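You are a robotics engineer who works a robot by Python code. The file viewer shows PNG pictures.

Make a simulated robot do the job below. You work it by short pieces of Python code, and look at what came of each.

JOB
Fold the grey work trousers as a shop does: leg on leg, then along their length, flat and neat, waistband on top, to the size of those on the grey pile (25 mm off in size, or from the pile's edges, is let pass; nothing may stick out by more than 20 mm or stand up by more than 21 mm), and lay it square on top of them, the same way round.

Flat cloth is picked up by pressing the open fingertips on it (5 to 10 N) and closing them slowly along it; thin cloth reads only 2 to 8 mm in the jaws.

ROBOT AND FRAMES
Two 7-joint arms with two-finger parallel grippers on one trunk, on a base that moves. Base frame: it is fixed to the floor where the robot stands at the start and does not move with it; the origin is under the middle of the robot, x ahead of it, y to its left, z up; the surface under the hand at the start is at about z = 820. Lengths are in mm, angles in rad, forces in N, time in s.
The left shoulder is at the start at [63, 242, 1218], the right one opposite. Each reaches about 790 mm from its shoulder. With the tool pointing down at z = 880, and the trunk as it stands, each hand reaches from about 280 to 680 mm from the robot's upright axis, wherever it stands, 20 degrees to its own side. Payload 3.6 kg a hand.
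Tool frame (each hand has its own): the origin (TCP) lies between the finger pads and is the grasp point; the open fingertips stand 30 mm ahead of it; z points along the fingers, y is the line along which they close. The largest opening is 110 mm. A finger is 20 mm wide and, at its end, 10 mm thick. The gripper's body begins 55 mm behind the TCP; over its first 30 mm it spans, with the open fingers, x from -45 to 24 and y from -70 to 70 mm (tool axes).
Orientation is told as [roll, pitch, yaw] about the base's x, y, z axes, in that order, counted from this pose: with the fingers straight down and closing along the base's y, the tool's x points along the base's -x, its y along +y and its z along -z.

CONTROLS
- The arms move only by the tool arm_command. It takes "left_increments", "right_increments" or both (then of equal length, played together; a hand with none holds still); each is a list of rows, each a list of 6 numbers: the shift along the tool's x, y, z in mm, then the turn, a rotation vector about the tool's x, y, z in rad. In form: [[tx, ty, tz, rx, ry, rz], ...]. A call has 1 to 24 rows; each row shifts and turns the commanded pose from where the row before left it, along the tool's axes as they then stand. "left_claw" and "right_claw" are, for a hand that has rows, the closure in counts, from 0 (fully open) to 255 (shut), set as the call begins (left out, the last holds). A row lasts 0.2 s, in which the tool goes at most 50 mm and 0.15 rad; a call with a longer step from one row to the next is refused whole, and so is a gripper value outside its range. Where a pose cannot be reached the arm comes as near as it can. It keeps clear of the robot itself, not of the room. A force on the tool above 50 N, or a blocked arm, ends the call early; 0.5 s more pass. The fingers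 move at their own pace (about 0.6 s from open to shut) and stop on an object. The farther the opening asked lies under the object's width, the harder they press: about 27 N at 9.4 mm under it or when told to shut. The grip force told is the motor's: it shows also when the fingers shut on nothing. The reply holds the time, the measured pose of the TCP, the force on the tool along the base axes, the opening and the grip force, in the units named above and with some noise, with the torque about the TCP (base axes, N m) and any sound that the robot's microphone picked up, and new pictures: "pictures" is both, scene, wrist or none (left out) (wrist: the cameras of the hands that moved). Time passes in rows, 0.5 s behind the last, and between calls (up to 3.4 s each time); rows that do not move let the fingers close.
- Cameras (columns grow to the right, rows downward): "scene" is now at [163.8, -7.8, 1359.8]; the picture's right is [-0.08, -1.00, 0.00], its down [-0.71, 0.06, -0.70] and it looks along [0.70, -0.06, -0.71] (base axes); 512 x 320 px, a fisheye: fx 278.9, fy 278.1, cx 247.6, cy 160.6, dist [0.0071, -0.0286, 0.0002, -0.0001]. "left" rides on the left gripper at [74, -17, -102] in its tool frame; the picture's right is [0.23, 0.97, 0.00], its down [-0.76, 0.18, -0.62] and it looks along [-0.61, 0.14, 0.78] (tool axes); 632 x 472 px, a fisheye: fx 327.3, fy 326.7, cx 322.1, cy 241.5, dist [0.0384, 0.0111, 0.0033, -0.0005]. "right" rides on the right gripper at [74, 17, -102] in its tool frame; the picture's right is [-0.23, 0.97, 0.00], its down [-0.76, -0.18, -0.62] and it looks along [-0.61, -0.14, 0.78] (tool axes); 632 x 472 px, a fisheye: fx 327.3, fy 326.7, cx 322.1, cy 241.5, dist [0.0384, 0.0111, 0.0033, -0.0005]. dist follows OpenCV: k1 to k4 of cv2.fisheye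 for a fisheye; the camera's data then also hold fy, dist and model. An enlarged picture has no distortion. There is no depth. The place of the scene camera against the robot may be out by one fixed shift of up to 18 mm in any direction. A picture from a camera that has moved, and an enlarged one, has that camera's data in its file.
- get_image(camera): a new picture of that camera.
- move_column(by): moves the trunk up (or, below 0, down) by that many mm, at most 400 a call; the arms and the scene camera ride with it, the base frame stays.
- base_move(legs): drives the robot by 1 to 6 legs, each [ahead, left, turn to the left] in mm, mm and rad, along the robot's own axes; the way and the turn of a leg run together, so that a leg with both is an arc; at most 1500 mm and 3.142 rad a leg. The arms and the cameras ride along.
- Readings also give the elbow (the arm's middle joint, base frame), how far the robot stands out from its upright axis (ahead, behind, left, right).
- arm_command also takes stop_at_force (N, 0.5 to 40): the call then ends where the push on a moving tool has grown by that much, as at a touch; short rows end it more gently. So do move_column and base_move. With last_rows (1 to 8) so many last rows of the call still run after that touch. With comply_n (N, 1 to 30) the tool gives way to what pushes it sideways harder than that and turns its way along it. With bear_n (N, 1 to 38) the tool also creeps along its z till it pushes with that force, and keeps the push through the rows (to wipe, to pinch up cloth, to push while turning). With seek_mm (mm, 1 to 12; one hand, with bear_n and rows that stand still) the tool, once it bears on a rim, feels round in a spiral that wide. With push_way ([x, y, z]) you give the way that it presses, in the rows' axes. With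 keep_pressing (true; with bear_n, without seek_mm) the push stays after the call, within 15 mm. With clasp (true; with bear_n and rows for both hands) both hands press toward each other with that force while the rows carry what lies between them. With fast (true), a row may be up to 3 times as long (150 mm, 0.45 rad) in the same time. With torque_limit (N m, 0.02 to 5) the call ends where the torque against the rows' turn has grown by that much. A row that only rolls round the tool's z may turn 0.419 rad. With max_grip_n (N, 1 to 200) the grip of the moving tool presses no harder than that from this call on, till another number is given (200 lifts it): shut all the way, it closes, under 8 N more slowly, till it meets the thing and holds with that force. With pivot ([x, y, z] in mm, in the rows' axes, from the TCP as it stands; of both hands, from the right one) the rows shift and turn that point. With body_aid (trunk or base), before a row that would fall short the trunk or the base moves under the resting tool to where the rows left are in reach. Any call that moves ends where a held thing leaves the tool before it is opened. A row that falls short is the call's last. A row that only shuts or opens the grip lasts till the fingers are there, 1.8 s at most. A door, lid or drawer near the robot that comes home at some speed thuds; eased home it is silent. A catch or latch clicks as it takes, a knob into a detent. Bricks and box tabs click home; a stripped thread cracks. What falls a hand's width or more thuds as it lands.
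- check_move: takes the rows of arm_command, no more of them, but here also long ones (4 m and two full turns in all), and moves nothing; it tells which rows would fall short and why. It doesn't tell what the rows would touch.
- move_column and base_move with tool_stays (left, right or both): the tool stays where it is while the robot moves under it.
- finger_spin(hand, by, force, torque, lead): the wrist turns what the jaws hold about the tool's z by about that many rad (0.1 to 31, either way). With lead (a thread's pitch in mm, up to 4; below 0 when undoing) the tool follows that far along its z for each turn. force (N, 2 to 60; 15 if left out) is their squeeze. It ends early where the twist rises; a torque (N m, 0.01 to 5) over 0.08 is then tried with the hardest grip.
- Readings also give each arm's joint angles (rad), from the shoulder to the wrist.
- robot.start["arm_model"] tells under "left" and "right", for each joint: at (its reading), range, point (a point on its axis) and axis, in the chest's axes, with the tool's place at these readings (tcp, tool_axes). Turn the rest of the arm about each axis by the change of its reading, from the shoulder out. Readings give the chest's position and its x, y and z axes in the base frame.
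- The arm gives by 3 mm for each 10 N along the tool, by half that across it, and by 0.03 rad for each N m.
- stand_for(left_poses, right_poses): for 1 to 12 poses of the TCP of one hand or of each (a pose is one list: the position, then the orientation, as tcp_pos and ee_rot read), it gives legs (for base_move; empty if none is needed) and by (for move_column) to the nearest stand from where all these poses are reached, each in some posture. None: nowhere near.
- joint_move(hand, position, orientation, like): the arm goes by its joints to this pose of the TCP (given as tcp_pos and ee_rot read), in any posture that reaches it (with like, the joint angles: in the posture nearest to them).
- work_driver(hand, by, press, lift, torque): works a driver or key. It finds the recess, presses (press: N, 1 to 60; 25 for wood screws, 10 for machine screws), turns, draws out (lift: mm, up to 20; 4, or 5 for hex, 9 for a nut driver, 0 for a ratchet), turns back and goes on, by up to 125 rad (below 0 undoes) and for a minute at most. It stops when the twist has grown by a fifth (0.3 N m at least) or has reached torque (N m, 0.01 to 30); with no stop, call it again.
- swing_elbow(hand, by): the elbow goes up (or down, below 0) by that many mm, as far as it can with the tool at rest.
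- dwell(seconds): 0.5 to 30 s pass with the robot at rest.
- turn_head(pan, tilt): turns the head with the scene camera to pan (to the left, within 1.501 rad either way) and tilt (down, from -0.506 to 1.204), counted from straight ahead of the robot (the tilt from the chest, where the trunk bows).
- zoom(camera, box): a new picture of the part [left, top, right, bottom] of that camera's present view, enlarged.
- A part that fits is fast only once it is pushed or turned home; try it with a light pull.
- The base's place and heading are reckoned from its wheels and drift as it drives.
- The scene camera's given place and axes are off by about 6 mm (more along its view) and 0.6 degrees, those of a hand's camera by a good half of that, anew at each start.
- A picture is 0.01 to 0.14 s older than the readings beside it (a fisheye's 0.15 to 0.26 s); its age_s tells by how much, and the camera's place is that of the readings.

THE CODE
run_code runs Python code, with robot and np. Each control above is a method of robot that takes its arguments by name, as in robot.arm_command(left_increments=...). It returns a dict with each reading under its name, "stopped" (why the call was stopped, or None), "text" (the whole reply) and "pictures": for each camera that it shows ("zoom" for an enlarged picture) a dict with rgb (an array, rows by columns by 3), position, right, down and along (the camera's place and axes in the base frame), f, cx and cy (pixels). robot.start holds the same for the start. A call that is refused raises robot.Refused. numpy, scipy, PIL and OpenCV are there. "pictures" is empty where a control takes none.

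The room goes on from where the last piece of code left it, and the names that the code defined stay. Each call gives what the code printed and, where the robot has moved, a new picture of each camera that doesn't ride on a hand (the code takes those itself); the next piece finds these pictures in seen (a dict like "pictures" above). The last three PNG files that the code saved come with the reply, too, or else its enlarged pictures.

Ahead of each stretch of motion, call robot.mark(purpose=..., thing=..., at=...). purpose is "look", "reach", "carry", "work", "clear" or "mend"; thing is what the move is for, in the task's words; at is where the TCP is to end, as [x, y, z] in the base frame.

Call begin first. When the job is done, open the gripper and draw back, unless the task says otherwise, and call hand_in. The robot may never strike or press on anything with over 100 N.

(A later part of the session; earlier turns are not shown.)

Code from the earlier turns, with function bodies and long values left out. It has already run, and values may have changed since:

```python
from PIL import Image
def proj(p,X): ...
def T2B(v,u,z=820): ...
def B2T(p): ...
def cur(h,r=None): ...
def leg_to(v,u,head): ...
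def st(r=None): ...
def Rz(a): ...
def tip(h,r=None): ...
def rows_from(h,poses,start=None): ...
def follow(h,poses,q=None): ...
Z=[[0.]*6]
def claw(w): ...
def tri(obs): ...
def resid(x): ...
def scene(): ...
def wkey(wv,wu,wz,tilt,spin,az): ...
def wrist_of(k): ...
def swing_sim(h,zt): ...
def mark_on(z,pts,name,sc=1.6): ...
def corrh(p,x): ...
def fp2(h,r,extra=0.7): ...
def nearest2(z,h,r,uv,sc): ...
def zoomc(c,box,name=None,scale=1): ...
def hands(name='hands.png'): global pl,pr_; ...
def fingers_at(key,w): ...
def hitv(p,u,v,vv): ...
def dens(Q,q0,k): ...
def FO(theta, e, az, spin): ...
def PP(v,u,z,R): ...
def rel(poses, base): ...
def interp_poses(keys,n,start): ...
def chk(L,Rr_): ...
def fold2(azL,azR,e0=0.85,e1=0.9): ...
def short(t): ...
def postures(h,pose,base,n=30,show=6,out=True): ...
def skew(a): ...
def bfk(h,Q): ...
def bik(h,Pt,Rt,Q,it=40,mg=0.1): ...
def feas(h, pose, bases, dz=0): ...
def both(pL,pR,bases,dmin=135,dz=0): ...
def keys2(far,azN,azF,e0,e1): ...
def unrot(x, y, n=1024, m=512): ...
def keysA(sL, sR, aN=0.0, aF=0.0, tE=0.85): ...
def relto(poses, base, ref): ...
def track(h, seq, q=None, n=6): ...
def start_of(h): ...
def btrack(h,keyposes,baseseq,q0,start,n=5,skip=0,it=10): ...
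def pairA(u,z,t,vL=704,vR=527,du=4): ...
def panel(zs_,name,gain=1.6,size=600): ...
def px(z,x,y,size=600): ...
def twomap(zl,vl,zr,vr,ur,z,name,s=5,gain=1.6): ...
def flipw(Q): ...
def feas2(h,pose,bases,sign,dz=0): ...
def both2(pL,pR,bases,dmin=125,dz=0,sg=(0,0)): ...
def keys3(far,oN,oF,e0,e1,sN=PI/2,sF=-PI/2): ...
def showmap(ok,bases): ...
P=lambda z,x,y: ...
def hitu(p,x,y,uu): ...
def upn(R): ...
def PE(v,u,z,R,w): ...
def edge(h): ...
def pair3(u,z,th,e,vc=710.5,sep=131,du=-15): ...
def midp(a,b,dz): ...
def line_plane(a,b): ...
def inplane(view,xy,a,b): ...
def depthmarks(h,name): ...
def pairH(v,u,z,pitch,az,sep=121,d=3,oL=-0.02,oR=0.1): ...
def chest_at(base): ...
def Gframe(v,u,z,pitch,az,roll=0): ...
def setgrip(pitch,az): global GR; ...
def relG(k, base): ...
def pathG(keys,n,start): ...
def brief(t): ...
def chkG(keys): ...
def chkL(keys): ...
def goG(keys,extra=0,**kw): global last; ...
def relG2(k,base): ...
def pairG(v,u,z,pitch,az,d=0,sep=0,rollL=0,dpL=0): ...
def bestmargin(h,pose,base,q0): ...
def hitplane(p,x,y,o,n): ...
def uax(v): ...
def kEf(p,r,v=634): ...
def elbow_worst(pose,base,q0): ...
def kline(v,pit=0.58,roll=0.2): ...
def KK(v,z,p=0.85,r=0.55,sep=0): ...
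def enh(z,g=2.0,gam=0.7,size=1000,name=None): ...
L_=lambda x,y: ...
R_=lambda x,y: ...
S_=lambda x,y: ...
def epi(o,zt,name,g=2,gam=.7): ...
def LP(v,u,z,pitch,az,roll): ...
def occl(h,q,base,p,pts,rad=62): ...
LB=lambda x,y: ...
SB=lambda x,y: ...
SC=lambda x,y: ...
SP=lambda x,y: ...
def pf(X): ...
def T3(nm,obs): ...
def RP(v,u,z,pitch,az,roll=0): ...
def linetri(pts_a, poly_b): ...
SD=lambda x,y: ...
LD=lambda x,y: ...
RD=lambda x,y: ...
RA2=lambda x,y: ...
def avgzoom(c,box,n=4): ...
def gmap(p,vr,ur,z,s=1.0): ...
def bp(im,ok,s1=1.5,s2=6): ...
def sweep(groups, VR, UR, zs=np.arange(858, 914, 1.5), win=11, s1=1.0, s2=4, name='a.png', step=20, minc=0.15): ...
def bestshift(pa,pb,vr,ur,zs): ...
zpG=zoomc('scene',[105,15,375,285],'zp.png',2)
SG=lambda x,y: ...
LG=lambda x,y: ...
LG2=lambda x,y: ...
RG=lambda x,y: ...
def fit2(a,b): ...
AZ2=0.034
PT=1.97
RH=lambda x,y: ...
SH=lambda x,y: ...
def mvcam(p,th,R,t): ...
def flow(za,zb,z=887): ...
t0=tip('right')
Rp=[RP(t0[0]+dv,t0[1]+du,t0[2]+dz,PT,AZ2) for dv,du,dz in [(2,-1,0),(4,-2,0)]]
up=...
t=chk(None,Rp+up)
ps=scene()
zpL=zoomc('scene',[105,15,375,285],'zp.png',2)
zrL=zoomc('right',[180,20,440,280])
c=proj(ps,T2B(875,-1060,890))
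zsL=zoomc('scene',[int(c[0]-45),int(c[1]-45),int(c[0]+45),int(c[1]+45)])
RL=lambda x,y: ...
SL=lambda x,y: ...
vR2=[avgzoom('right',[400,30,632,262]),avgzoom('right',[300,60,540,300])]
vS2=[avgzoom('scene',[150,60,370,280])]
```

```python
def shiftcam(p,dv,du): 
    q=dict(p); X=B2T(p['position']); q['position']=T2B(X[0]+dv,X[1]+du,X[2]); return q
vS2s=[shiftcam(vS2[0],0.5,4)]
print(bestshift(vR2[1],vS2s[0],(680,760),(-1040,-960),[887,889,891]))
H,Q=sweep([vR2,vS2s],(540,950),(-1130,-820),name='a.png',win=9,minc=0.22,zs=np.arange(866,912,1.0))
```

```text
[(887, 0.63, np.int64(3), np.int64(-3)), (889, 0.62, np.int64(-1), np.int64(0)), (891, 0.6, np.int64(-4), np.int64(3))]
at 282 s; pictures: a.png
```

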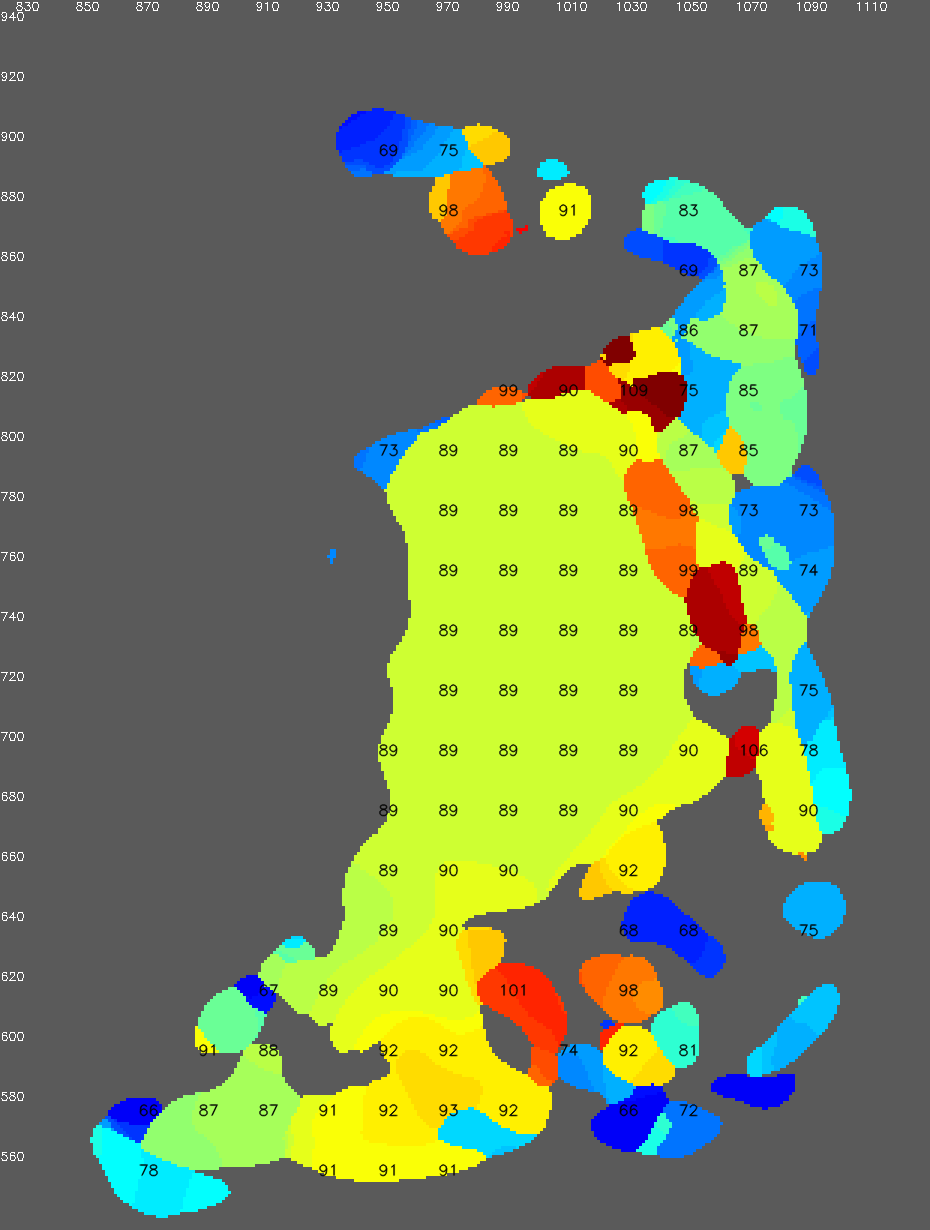

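```python
P1=1.8
Rp=interp_poses([RP(883,-1071,910,P1,AZ2)],3,cur('right'))
Rp2=interp_poses([RP(884,-1070,888,P1,AZ2)],2,Rp[-1])
t=chk(None,Rp+Rp2+[RP(880,-1070,866,P1,AZ2)]); print(brief(t),[f[2][1].round() for f in follow('right',Rp+Rp2+[RP(880,-1070,866,P1,AZ2)])])
if 'every row' in t:
    robot.mark(purpose="work",thing="far right corner of the grey work trousers",at=[float(x) for x in RP(880,-1070,870,P1,AZ2)[0]])
    last=robot.arm_command(right_increments=rows_from('right',Rp+Rp2)+Z*5,right_claw=255,bear_n=15); st(); print(tip('right'))
zrM=zoomc('right',[180,20,440,280])
zsM=zoomc('scene',[int(c[0]-45),int(c[1]-45),int(c[0]+45),int(c[1]+45)])
Image.fromarray(np.hstack([np.array(enh(z_,2.5,.7,800)) for z_ in (zrM,zsM)])).save('a.png')
```

```text
OK [np.float64(-1155.0), np.float64(-1149.0), np.float64(-1142.0), np.float64(-1141.0), np.float64(-1139.0), np.float64(-1142.0)]
t 284.2 stopped None base [ 291. -724.] 0.055 chest z 1137.6
  left [ 781.3 -716.6  977.4] F [0.2, 0.0, 0.0] T [-0.01, 0.03, -0.01] w 0.0 g 21.2 q [2.021, 0.162, -1.772, 1.632, -1.957, 1.632, 2.316] el [ 670. -442. 1207.]
  right [  886.5 -1070.3   901. ] F [1.1, -2.5, 15.1] T [0.02, 0.03, 0.0] w 0.0 g 21.3 q [1.765, 0.752, -1.756, 1.011, 2.457, -1.979, -0.698] el [  651. -1141.  1128.]
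[  879.48355918 -1068.18389766   871.91416876]
at 284 s; pictures: scene, a.png
```

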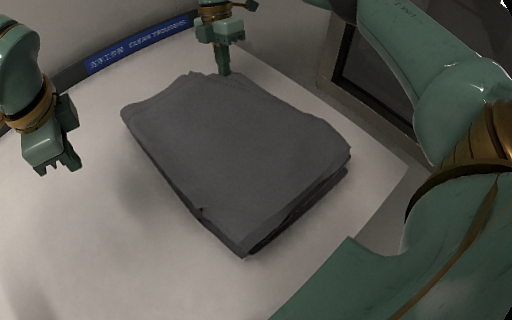

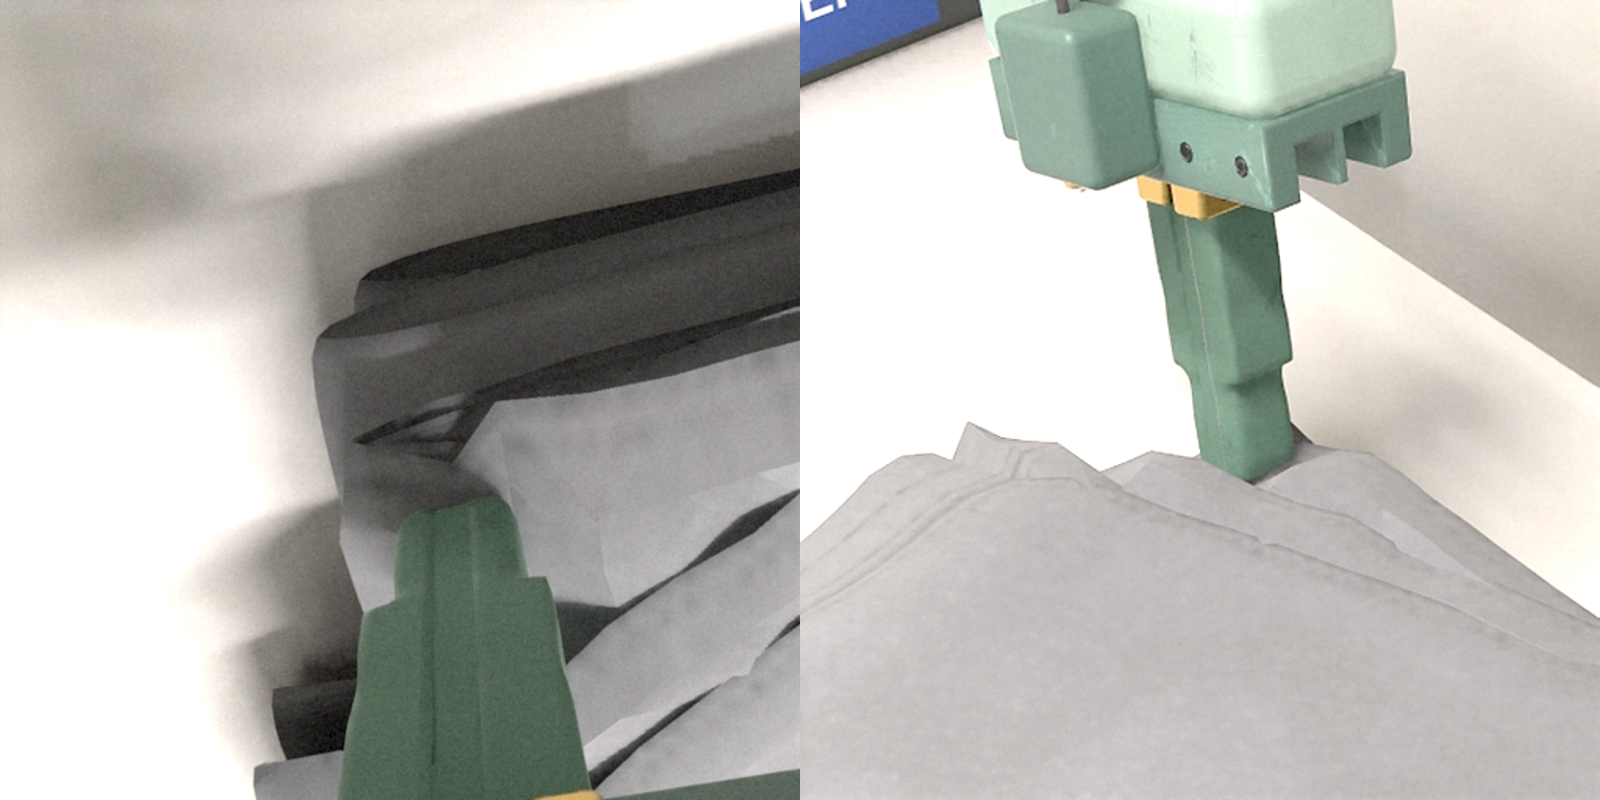

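```python
Rp=interp_poses([RP(882,-1066,905,P1,AZ2),RP(868,-1035,955,1.75,AZ2)],5,cur('right'))
t=chk(None,Rp); fl=follow('right',Rp); print(brief(t),[f[2][1].round() for f in fl])
if 'every row' in t and min(f[2][1] for f in fl)>-1166:
    robot.mark(purpose="reach",thing="mound near the right edge of the grey work trousers",at=[float(x) for x in RP(640,-1045,880,1.5,AZ2)[0]])
    last=robot.arm_command(right_increments=rows_from('right',Rp)+Z*2); st(); print(tip('right'))
hands(); ps=scene()
zrN=zoomc('right',[180,0,440,260])
zsN=zoomc('scene',[int(c[0]-45),int(c[1]-45),int(c[0]+45),int(c[1]+45)])
Image.fromarray(np.hstack([np.array(enh(z_,2.5,.7,800)) for z_ in (zrN,zsN)])).save('a.png')
vR3=[avgzoom('right',[380,0,632,252]),avgzoom('right',[230,60,480,310])]
enh(dict(rgb=vR3[0]['rgb']),2.5,.7,1000,'b.png')
```

```text
OK [np.float64(-1140.0), np.float64(-1141.0), np.float64(-1146.0), np.float64(-1150.0), np.float64(-1153.0)]
t 285.7 stopped None base [ 291. -724.] 0.055 chest z 1137.4
  left [ 782.3 -717.3  977. ] F [0.1, 0.1, 0.1] T [-0.03, 0.01, -0.01] w 0.0 g 21.2 q [2.023, 0.162, -1.772, 1.634, -1.957, 1.632, 2.314] el [ 670. -442. 1207.]
  right [  872.9 -1037.1   978.1] F [-0.2, -0.3, -0.1] T [0.03, -0.02, 0.0] w 0.0 g 21.0 q [1.934, 0.808, -1.758, 1.237, 2.555, -2.077, -0.469] el [  638. -1156.  1168.]
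[  867.23005375 -1034.95134939   948.72343978]
at 286 s; pictures: scene, hands.png, a.png, b.png
```

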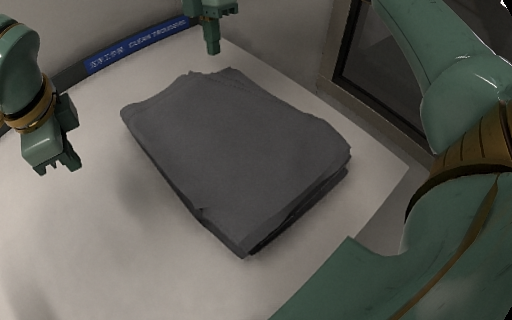

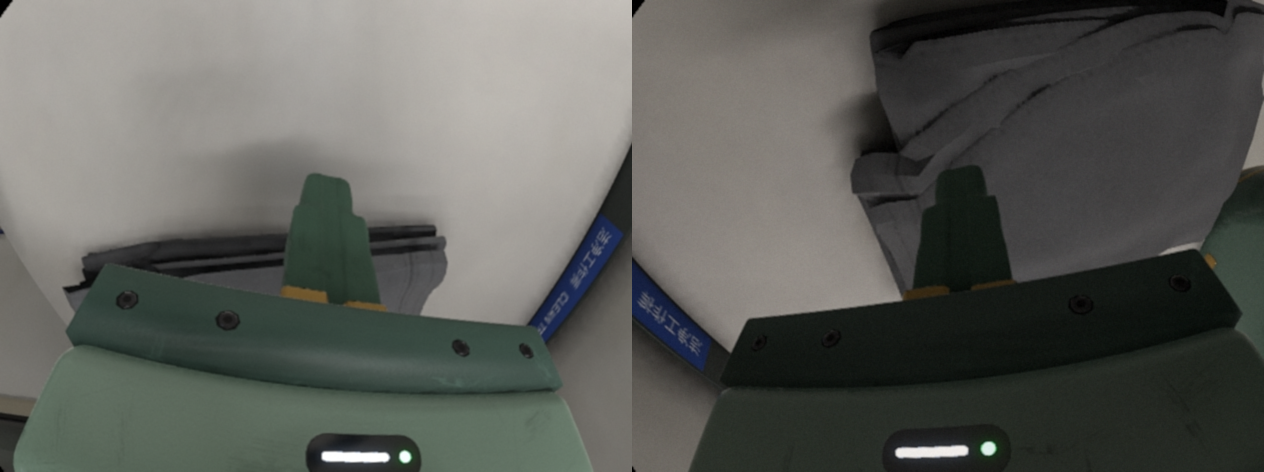

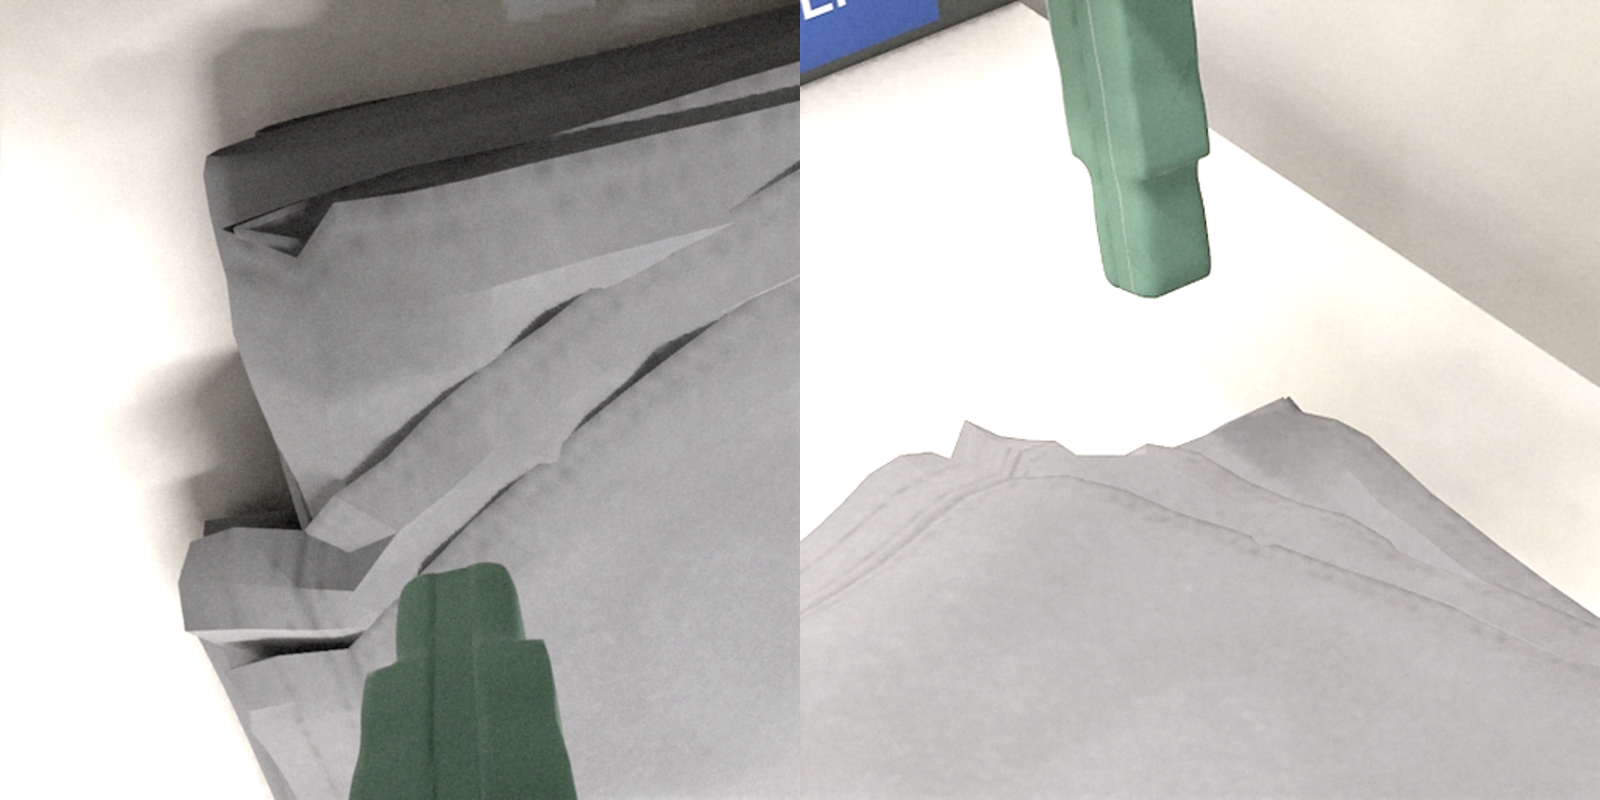

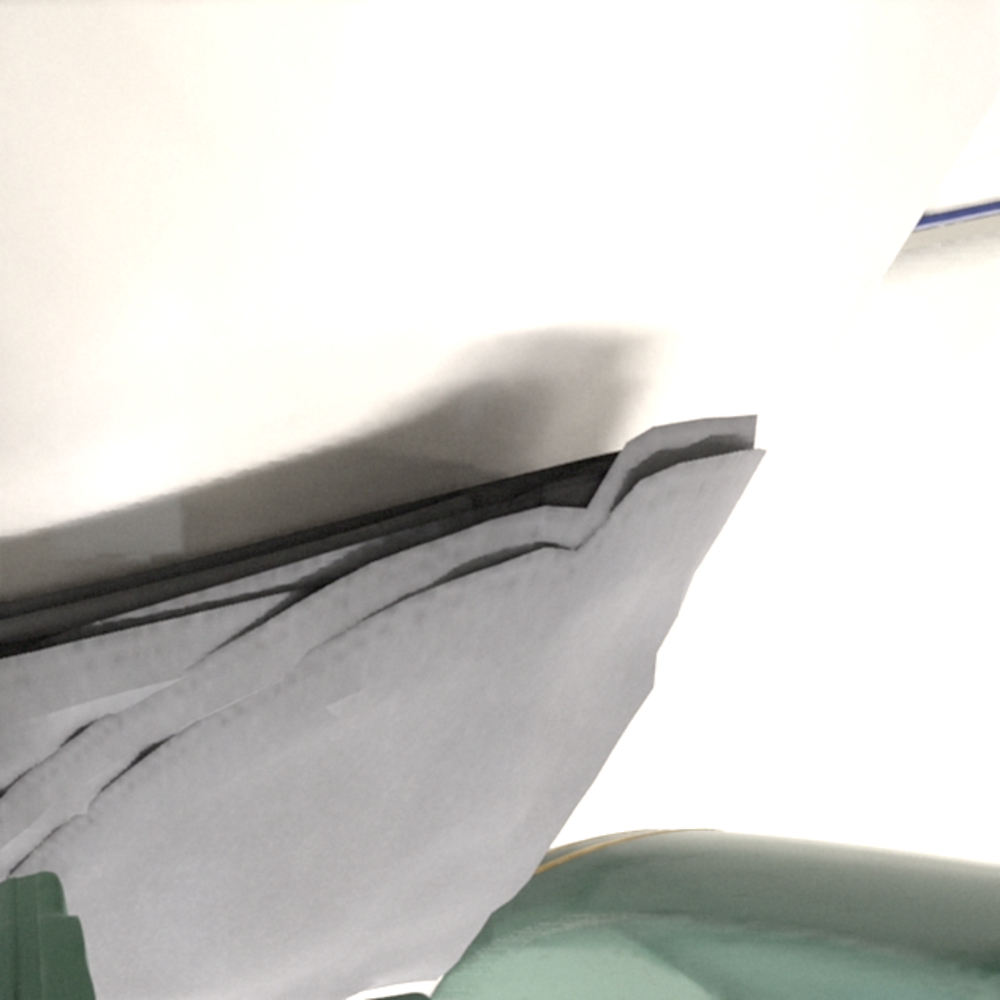

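```python
RN=lambda x,y: px(zrN,x,y,800); SN=lambda x,y: px(zsN,x-800,y,800); R3=lambda x,y: px(vR3[0],x,y,1000); R2=lambda x,y: px(vR2[0],x,y,1000)
for nm,a_,b_ in [('nose',(224,228),(1289,397)),('nose in',(234,233),(1284,398)),('ridge',(297,257),(1303,412)),('ridge',(297,257),(1336,419)),('valley',(333,203),(1368,434)),('wb low leg',(186,630),(966,421)),('wb2',(354,590),(1055,441)),('und',(340,492),(1148,445)),('wb top',(229,668),(931,453)),('wbtop2',(250,710),(903,456))]:
    X,r=tri([RN(*a_),SN(*b_)]); print(nm,X,r)
zsO=zoomc('scene',[275,85,375,185]); enh(zsO,2.5,.7,1000,'a.png')
H,Q=sweep([vR3,vR2,[shiftcam(avgzoom('scene',[130,50,370,290]),0.5,4)]],(540,950),(-1130,-820),name='b.png',win=9,minc=0.2,zs=np.arange(866,912,1.0))
```

```text
nose [  892.  -1092.9   879.8] [2.4 2.4]
nose in [  890.8 -1091.3   880.6] [1.6 1.6]
ridge [  878.8 -1087.    884.8] [3.1 3.1]
ridge [  875.6 -1090.3   883.6] [7.8 7.8]
valley [  867.1 -1096.6   879.9] [6.5 6.5]
wb low leg [  928.8 -1011.    888.5] [1. 1.]
wb2 [  886.5 -1017.    902. ] [1.8 1.8]
und [  882.6 -1040.    893.5] [1. 1.]
wb top [ 922.6 -996.3  888.2] [0.5 0.5]
wbtop2 [ 919.7 -986.2  894.1] [1.2 1.2]
at 286 s; pictures: a.png, b.png
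```

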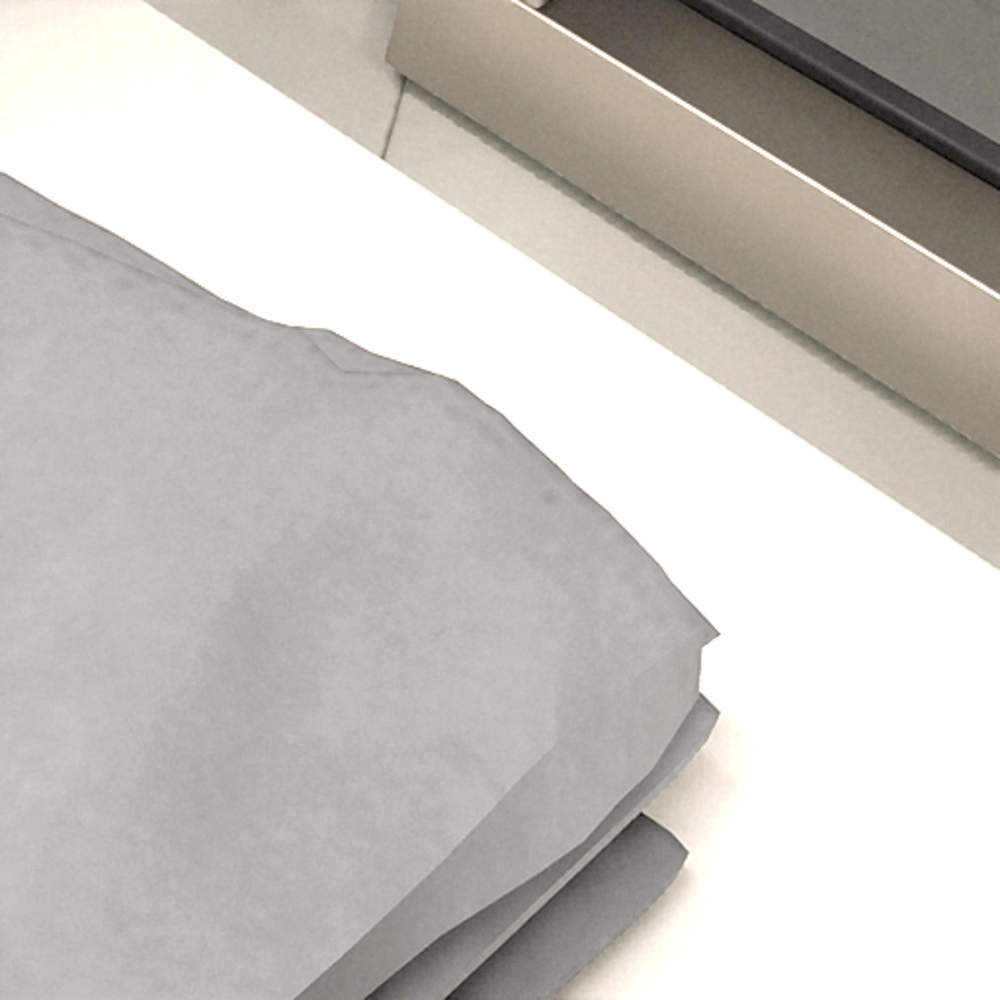

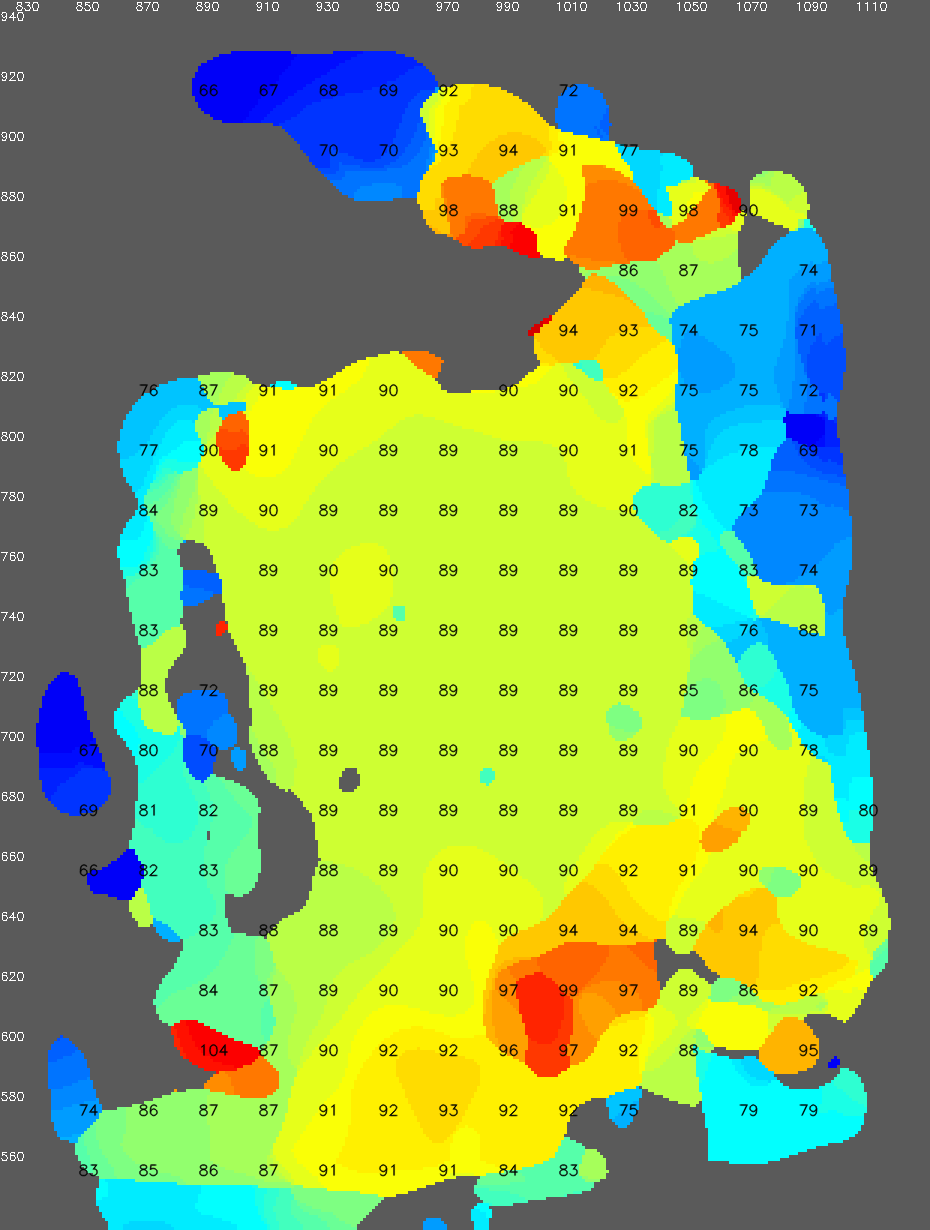

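```python
P2=1.72
Rp=interp_poses([RP(881,-1012,915,P2,AZ2),RP(881,-1011,893,P2,AZ2)],4,cur('right'))
t=chk(None,Rp+[RP(878,-1011,868,P2,AZ2)]); fl=follow('right',Rp+[RP(878,-1011,868,P2,AZ2)]); print(brief(t),[f[2][1].round() for f in fl])
if 'every row' in t and min(f[2][1] for f in fl)>-1166:
    robot.mark(purpose="work",thing="far fold of the grey work trousers beside the waistband",at=[float(x) for x in RP(879,-1011,874,P2,AZ2)[0]])
    last=robot.arm_command(right_increments=rows_from('right',Rp)+Z*5,bear_n=15); print(tip('right'),last['right_force'],last['stopped'])
    Rp=interp_poses([RP(881,-1011,905,P2,AZ2),RP(876,-1008,948,1.7,AZ2)],4,cur('right'))
    t=chk(None,Rp); fl=follow('right',Rp); print(brief(t),[f[2][1].round() for f in fl])
    if 'every row' in t:
        robot.mark(purpose="reach",thing="mound near the near fold of the grey work trousers",at=[float(x) for x in RP(618,-1012,880,1.6,AZ2)[0]])
        last=robot.arm_command(right_increments=rows_from('right',Rp)+Z*2); st(); print(tip('right'))
hands(); ps=scene()
zrP=zoomc('right',[180,0,440,260])
zsP=zoomc('scene',[int(c[0]-60),int(c[1]-45),int(c[0]+30),int(c[1]+45)])
Image.fromarray(np.hstack([np.array(enh(z_,2.5,.7,800)) for z_ in (zrP,zsP)])).save('a.png')
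```

```text
OK [np.float64(-1151.0), np.float64(-1146.0), np.float64(-1143.0), np.float64(-1142.0), np.float64(-1143.0)]
[  877.2827173  -1008.49963263   874.11341689] [0.8, -2.8, 14.9] None
OK [np.float64(-1142.0), np.float64(-1142.0), np.float64(-1145.0), np.float64(-1148.0)]
t 289.0 stopped None base [ 291. -724.] 0.055 chest z 1137.6
  left [ 782.2 -717.1  977.1] F [0.2, 0.4, 0.2] T [-0.06, 0.02, -0.02] w 0.0 g 21.3 q [2.023, 0.162, -1.772, 1.634, -1.957, 1.632, 2.314] el [ 670. -442. 1207.]
  right [  879.6 -1011.2   970.9] F [-0.1, -0.3, -0.1] T [0.04, -0.01, 0.0] w 0.0 g 21.2 q [1.892, 0.785, -1.7, 1.281, 2.471, -2.007, -0.442] el [  644. -1150.  1160.]
[  875.37709945 -1008.8771619    941.28660939]
at 289 s; pictures: scene, hands.png, a.png
```

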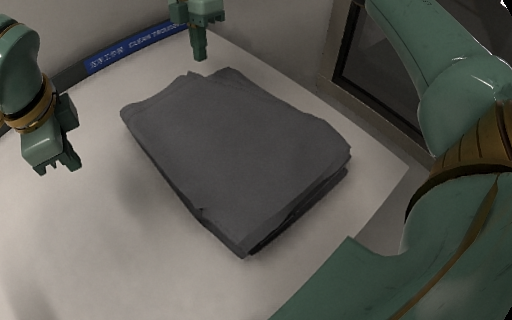

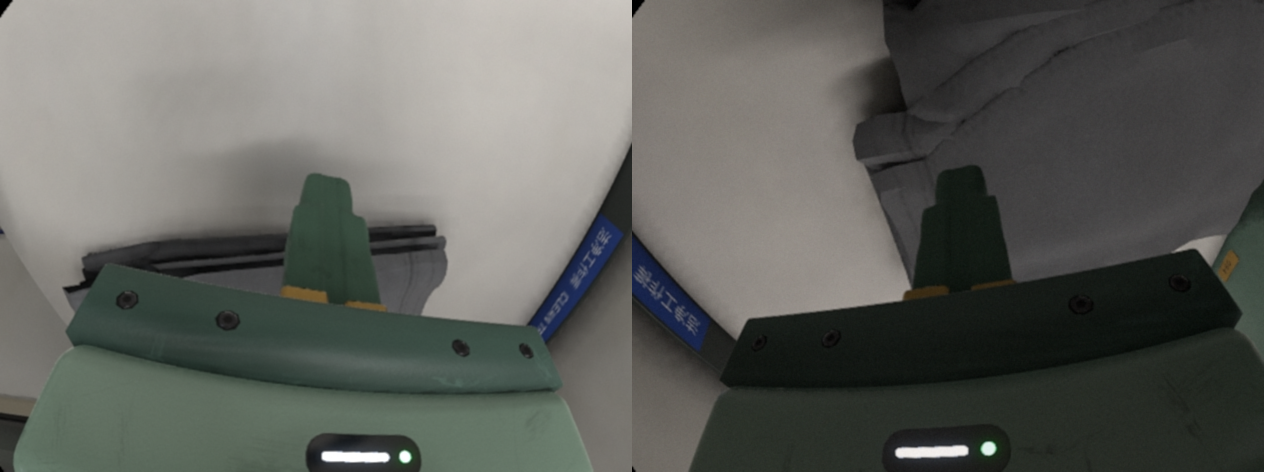

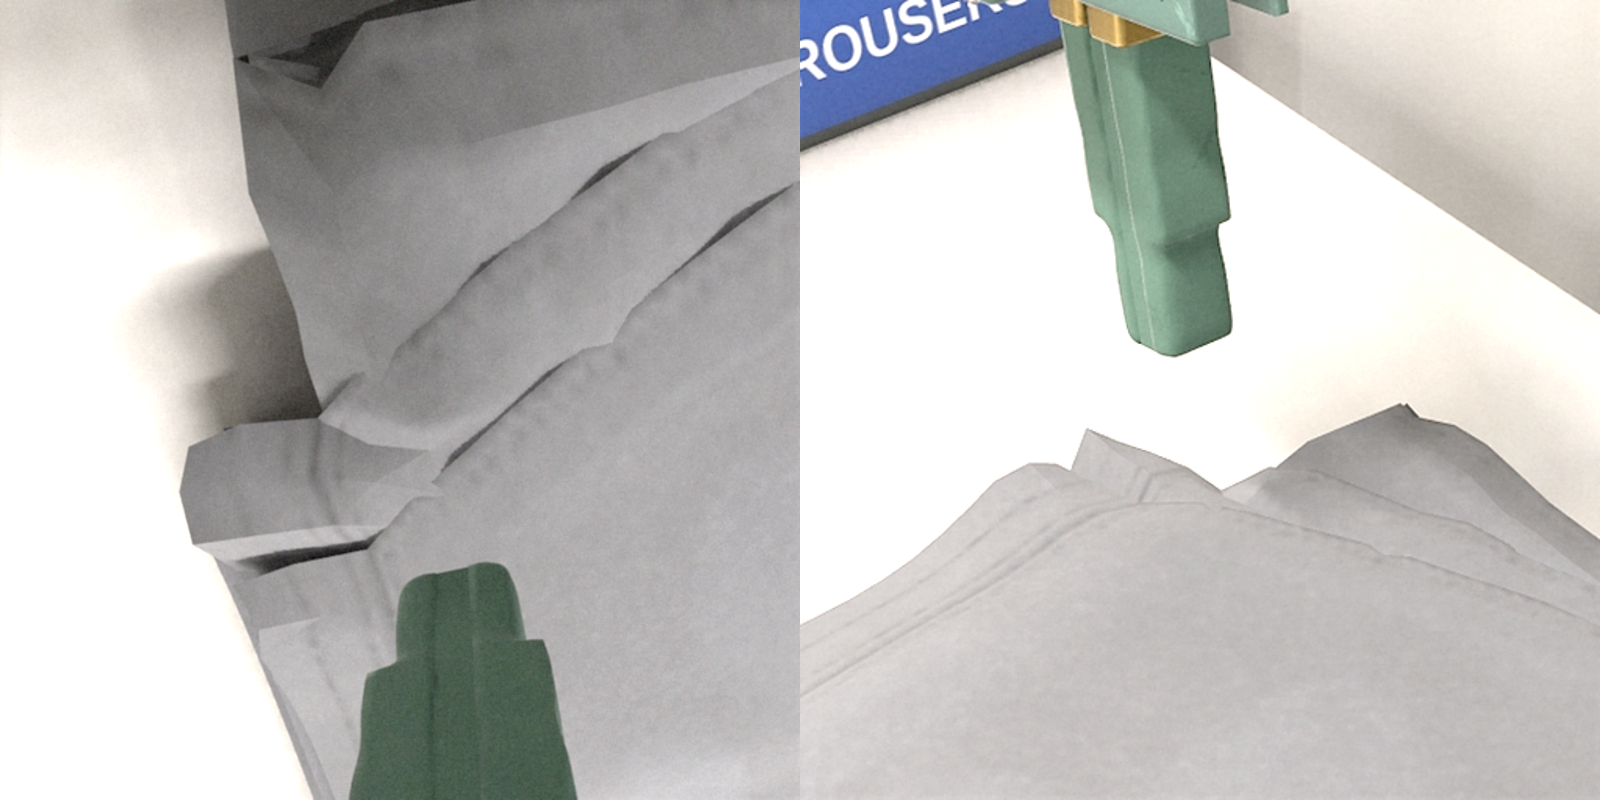

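```python
RPx=lambda x,y: px(zrP,x,y,800); SPx=lambda x,y: px(zsP,x-800,y,800)
for nm,a_,b_ in [('wb low leg',(192,543),(1087,429)),('wb2',(385,528),(1182,467)),('und',(359,374),(1270,467)),('wb top',(246,579),(1056,464)),('wbtop2',(259,630),(1030,463)),('B nose',(236,59),(1407,404))]:
    X,r=tri([RPx(*a_),SPx(*b_)]); print(nm,X,r)
zlQ=zoomc('left',[380,190,480,290]); zlQ2=zoomc('left',[40,210,140,310])
Image.fromarray(np.hstack([np.array(enh(z_,2.2,.8,800)) for z_ in (zlQ2,zlQ)])).save('c.png')
zpQ=avgzoom('scene',[105,15,375,285]); enh(zpQ,2.2,0.75,1200,'zp.png')
```

```text
wb low leg [  930.  -1008.7   887.9] [0.4 0.4]
wb2 [  884.6 -1010.6   901.2] [1.6 1.6]
und [  884.  -1038.3   888. ] [0.8 0.8]
wb top [ 922.2 -995.   886.4] [1.1 1.1]
wbtop2 [ 920.8 -985.4  892.9] [0.5 0.5]
B nose [  893.3 -1091.    879.4] [2.4 2.4]
at 289 s; pictures: c.png, zp.png
```

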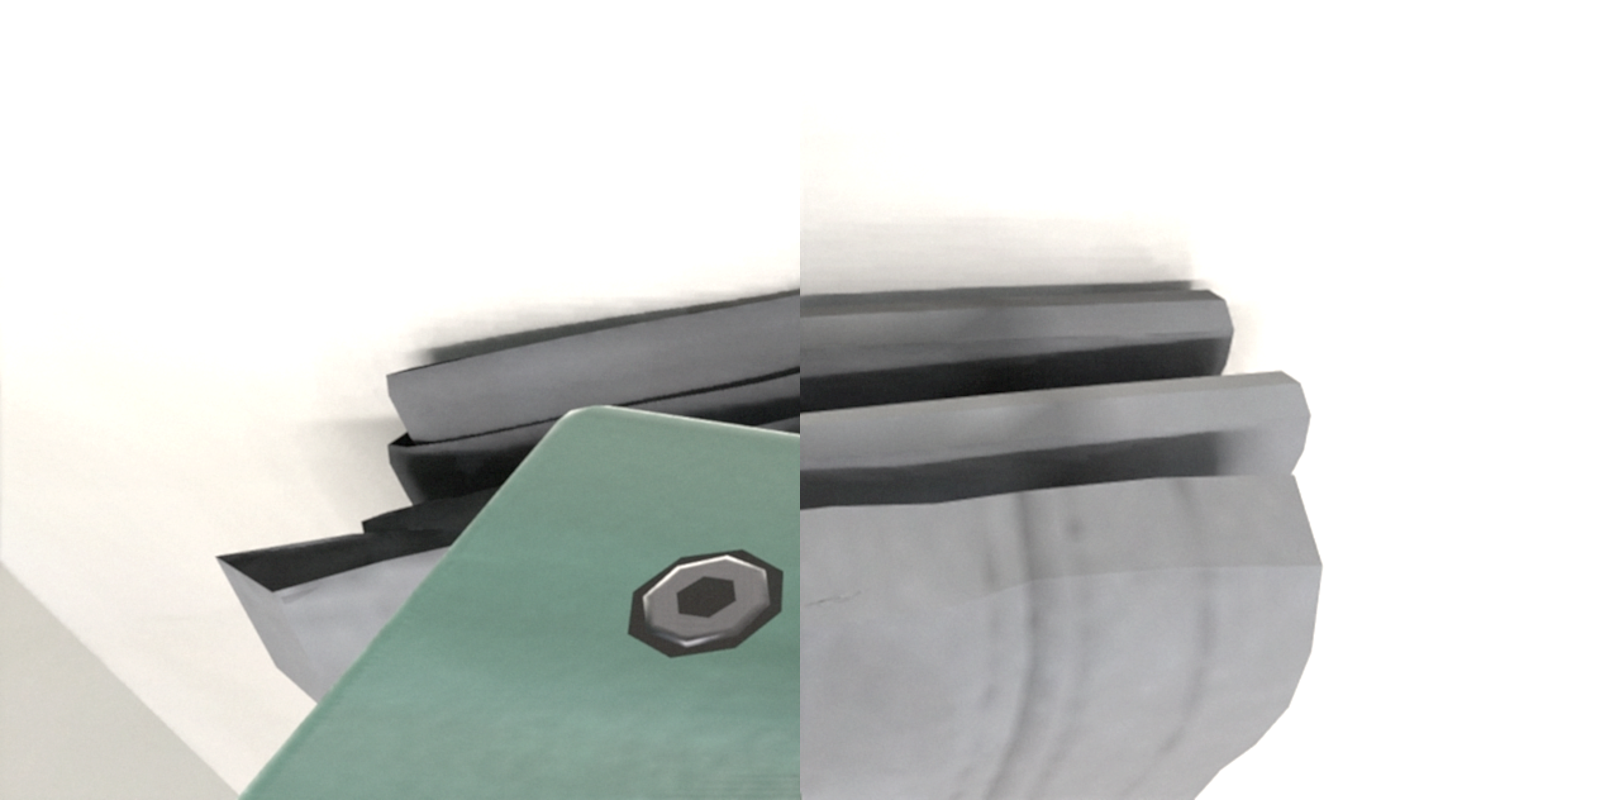

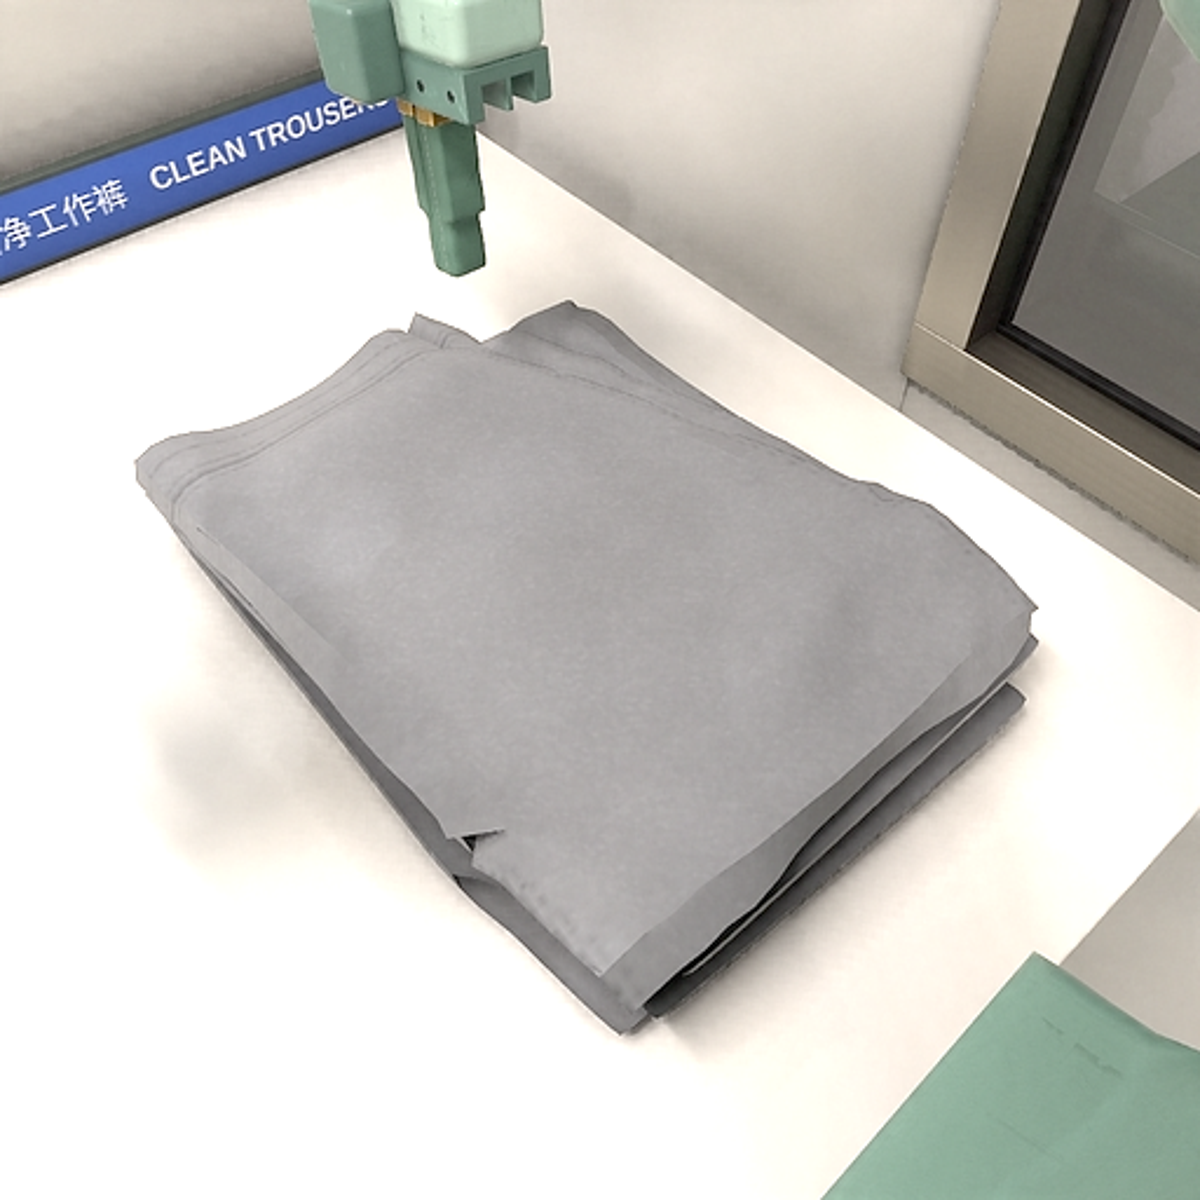

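```python
print(tri([RPx(350,485),SPx(1182,467)]),tri([RPx(430,450),SPx(1222,492)]),tri([RPx(318,530),SPx(1160,456)]))
base3=(128,-590,-0.2)
leg=leg_to(*base3); print(leg)
x,y,h=last['robot x, y, heading']; b0=np.array([x,y,0.]); els=[]
for f in np.linspace(0,1,5):
    th=leg[2]*f; A=np.eye(2) if th==0 else np.array([[np.sin(th)/th,-(1-np.cos(th))/th],[(1-np.cos(th))/th,np.sin(th)/th]])
    d=Rz(h)@np.r_[A@(np.array(leg[:2])*f),0]
    mv=lambda p: B2T(b0+d+Rz(th)@(np.array(p)-b0)).round()
    print(B2T(b0+d)[:2].round(),mv(last['right_elbow']),mv(last['right_tcp_pos']),mv(last['left_tcp_pos'])); els.append(mv(last['right_elbow'])[1])
if min(els)>-1166:
    last=robot.base_move(legs=[leg]); st(); print(tip('right'))
ps=scene(); hands()
c=proj(ps,T2B(740,-970,875)); print(c,B2T(ps['position']))
y0=max(0,int(c[1]-105)); x0=max(0,int(c[0]-105))
zpR=zoomc('scene',[x0,y0,x0+220,y0+220],'zp.png',2)
```

```text
(array([  891.6, -1016.6,   893.4]), array([0.5, 0.5])) (array([  874. , -1019.6,   893.9]), array([2.2, 2.2])) (array([  898.8, -1011.5,   896.4]), array([2.3, 2.3]))
[-172.8282118283362, 122.46026083478846, -0.255]
[ 291. -724.] [  644. -1150.  1160.] [  880. -1011.   971.] [ 782. -717.  977.]
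[ 247. -695.] [  572. -1142.  1160.] [  816. -1019.   971.] [ 738. -719.  977.]
[ 205. -662.] [  501. -1130.  1160.] [  753. -1022.   971.] [ 693. -718.  977.]
[ 165. -627.] [  431. -1112.  1160.] [  689. -1021.   971.] [ 649. -714.  977.]
[ 128. -590.] [  362. -1091.  1160.] [  625. -1016.   971.] [ 605. -707.  977.]
t 291.0 stopped None base [ 126. -589.] -0.192 chest z 1137.5
  left [ 604.1 -701.2  977.5] F [0.1, 0.5, 0.2] T [-0.07, 0.01, -0.01] w 0.0 g 21.1 q [2.023, 0.162, -1.772, 1.634, -1.957, 1.632, 2.316] el [ 562. -406. 1207.]
  right [  627.5 -1010.3   971.5] F [-0.3, -0.2, 0.2] T [0.03, -0.03, 0.0] w 0.0 g 21.6 q [1.892, 0.785, -1.7, 1.279, 2.471, -2.007, -0.442] el [  365. -1087.  1160.]
[  623.92667745 -1006.98999251   941.89061631]
[154.83736892  77.87199959] [ 281.2561458  -687.71785839 1252.38897272]
at 291 s; pictures: scene, hands.png, zp.png
```

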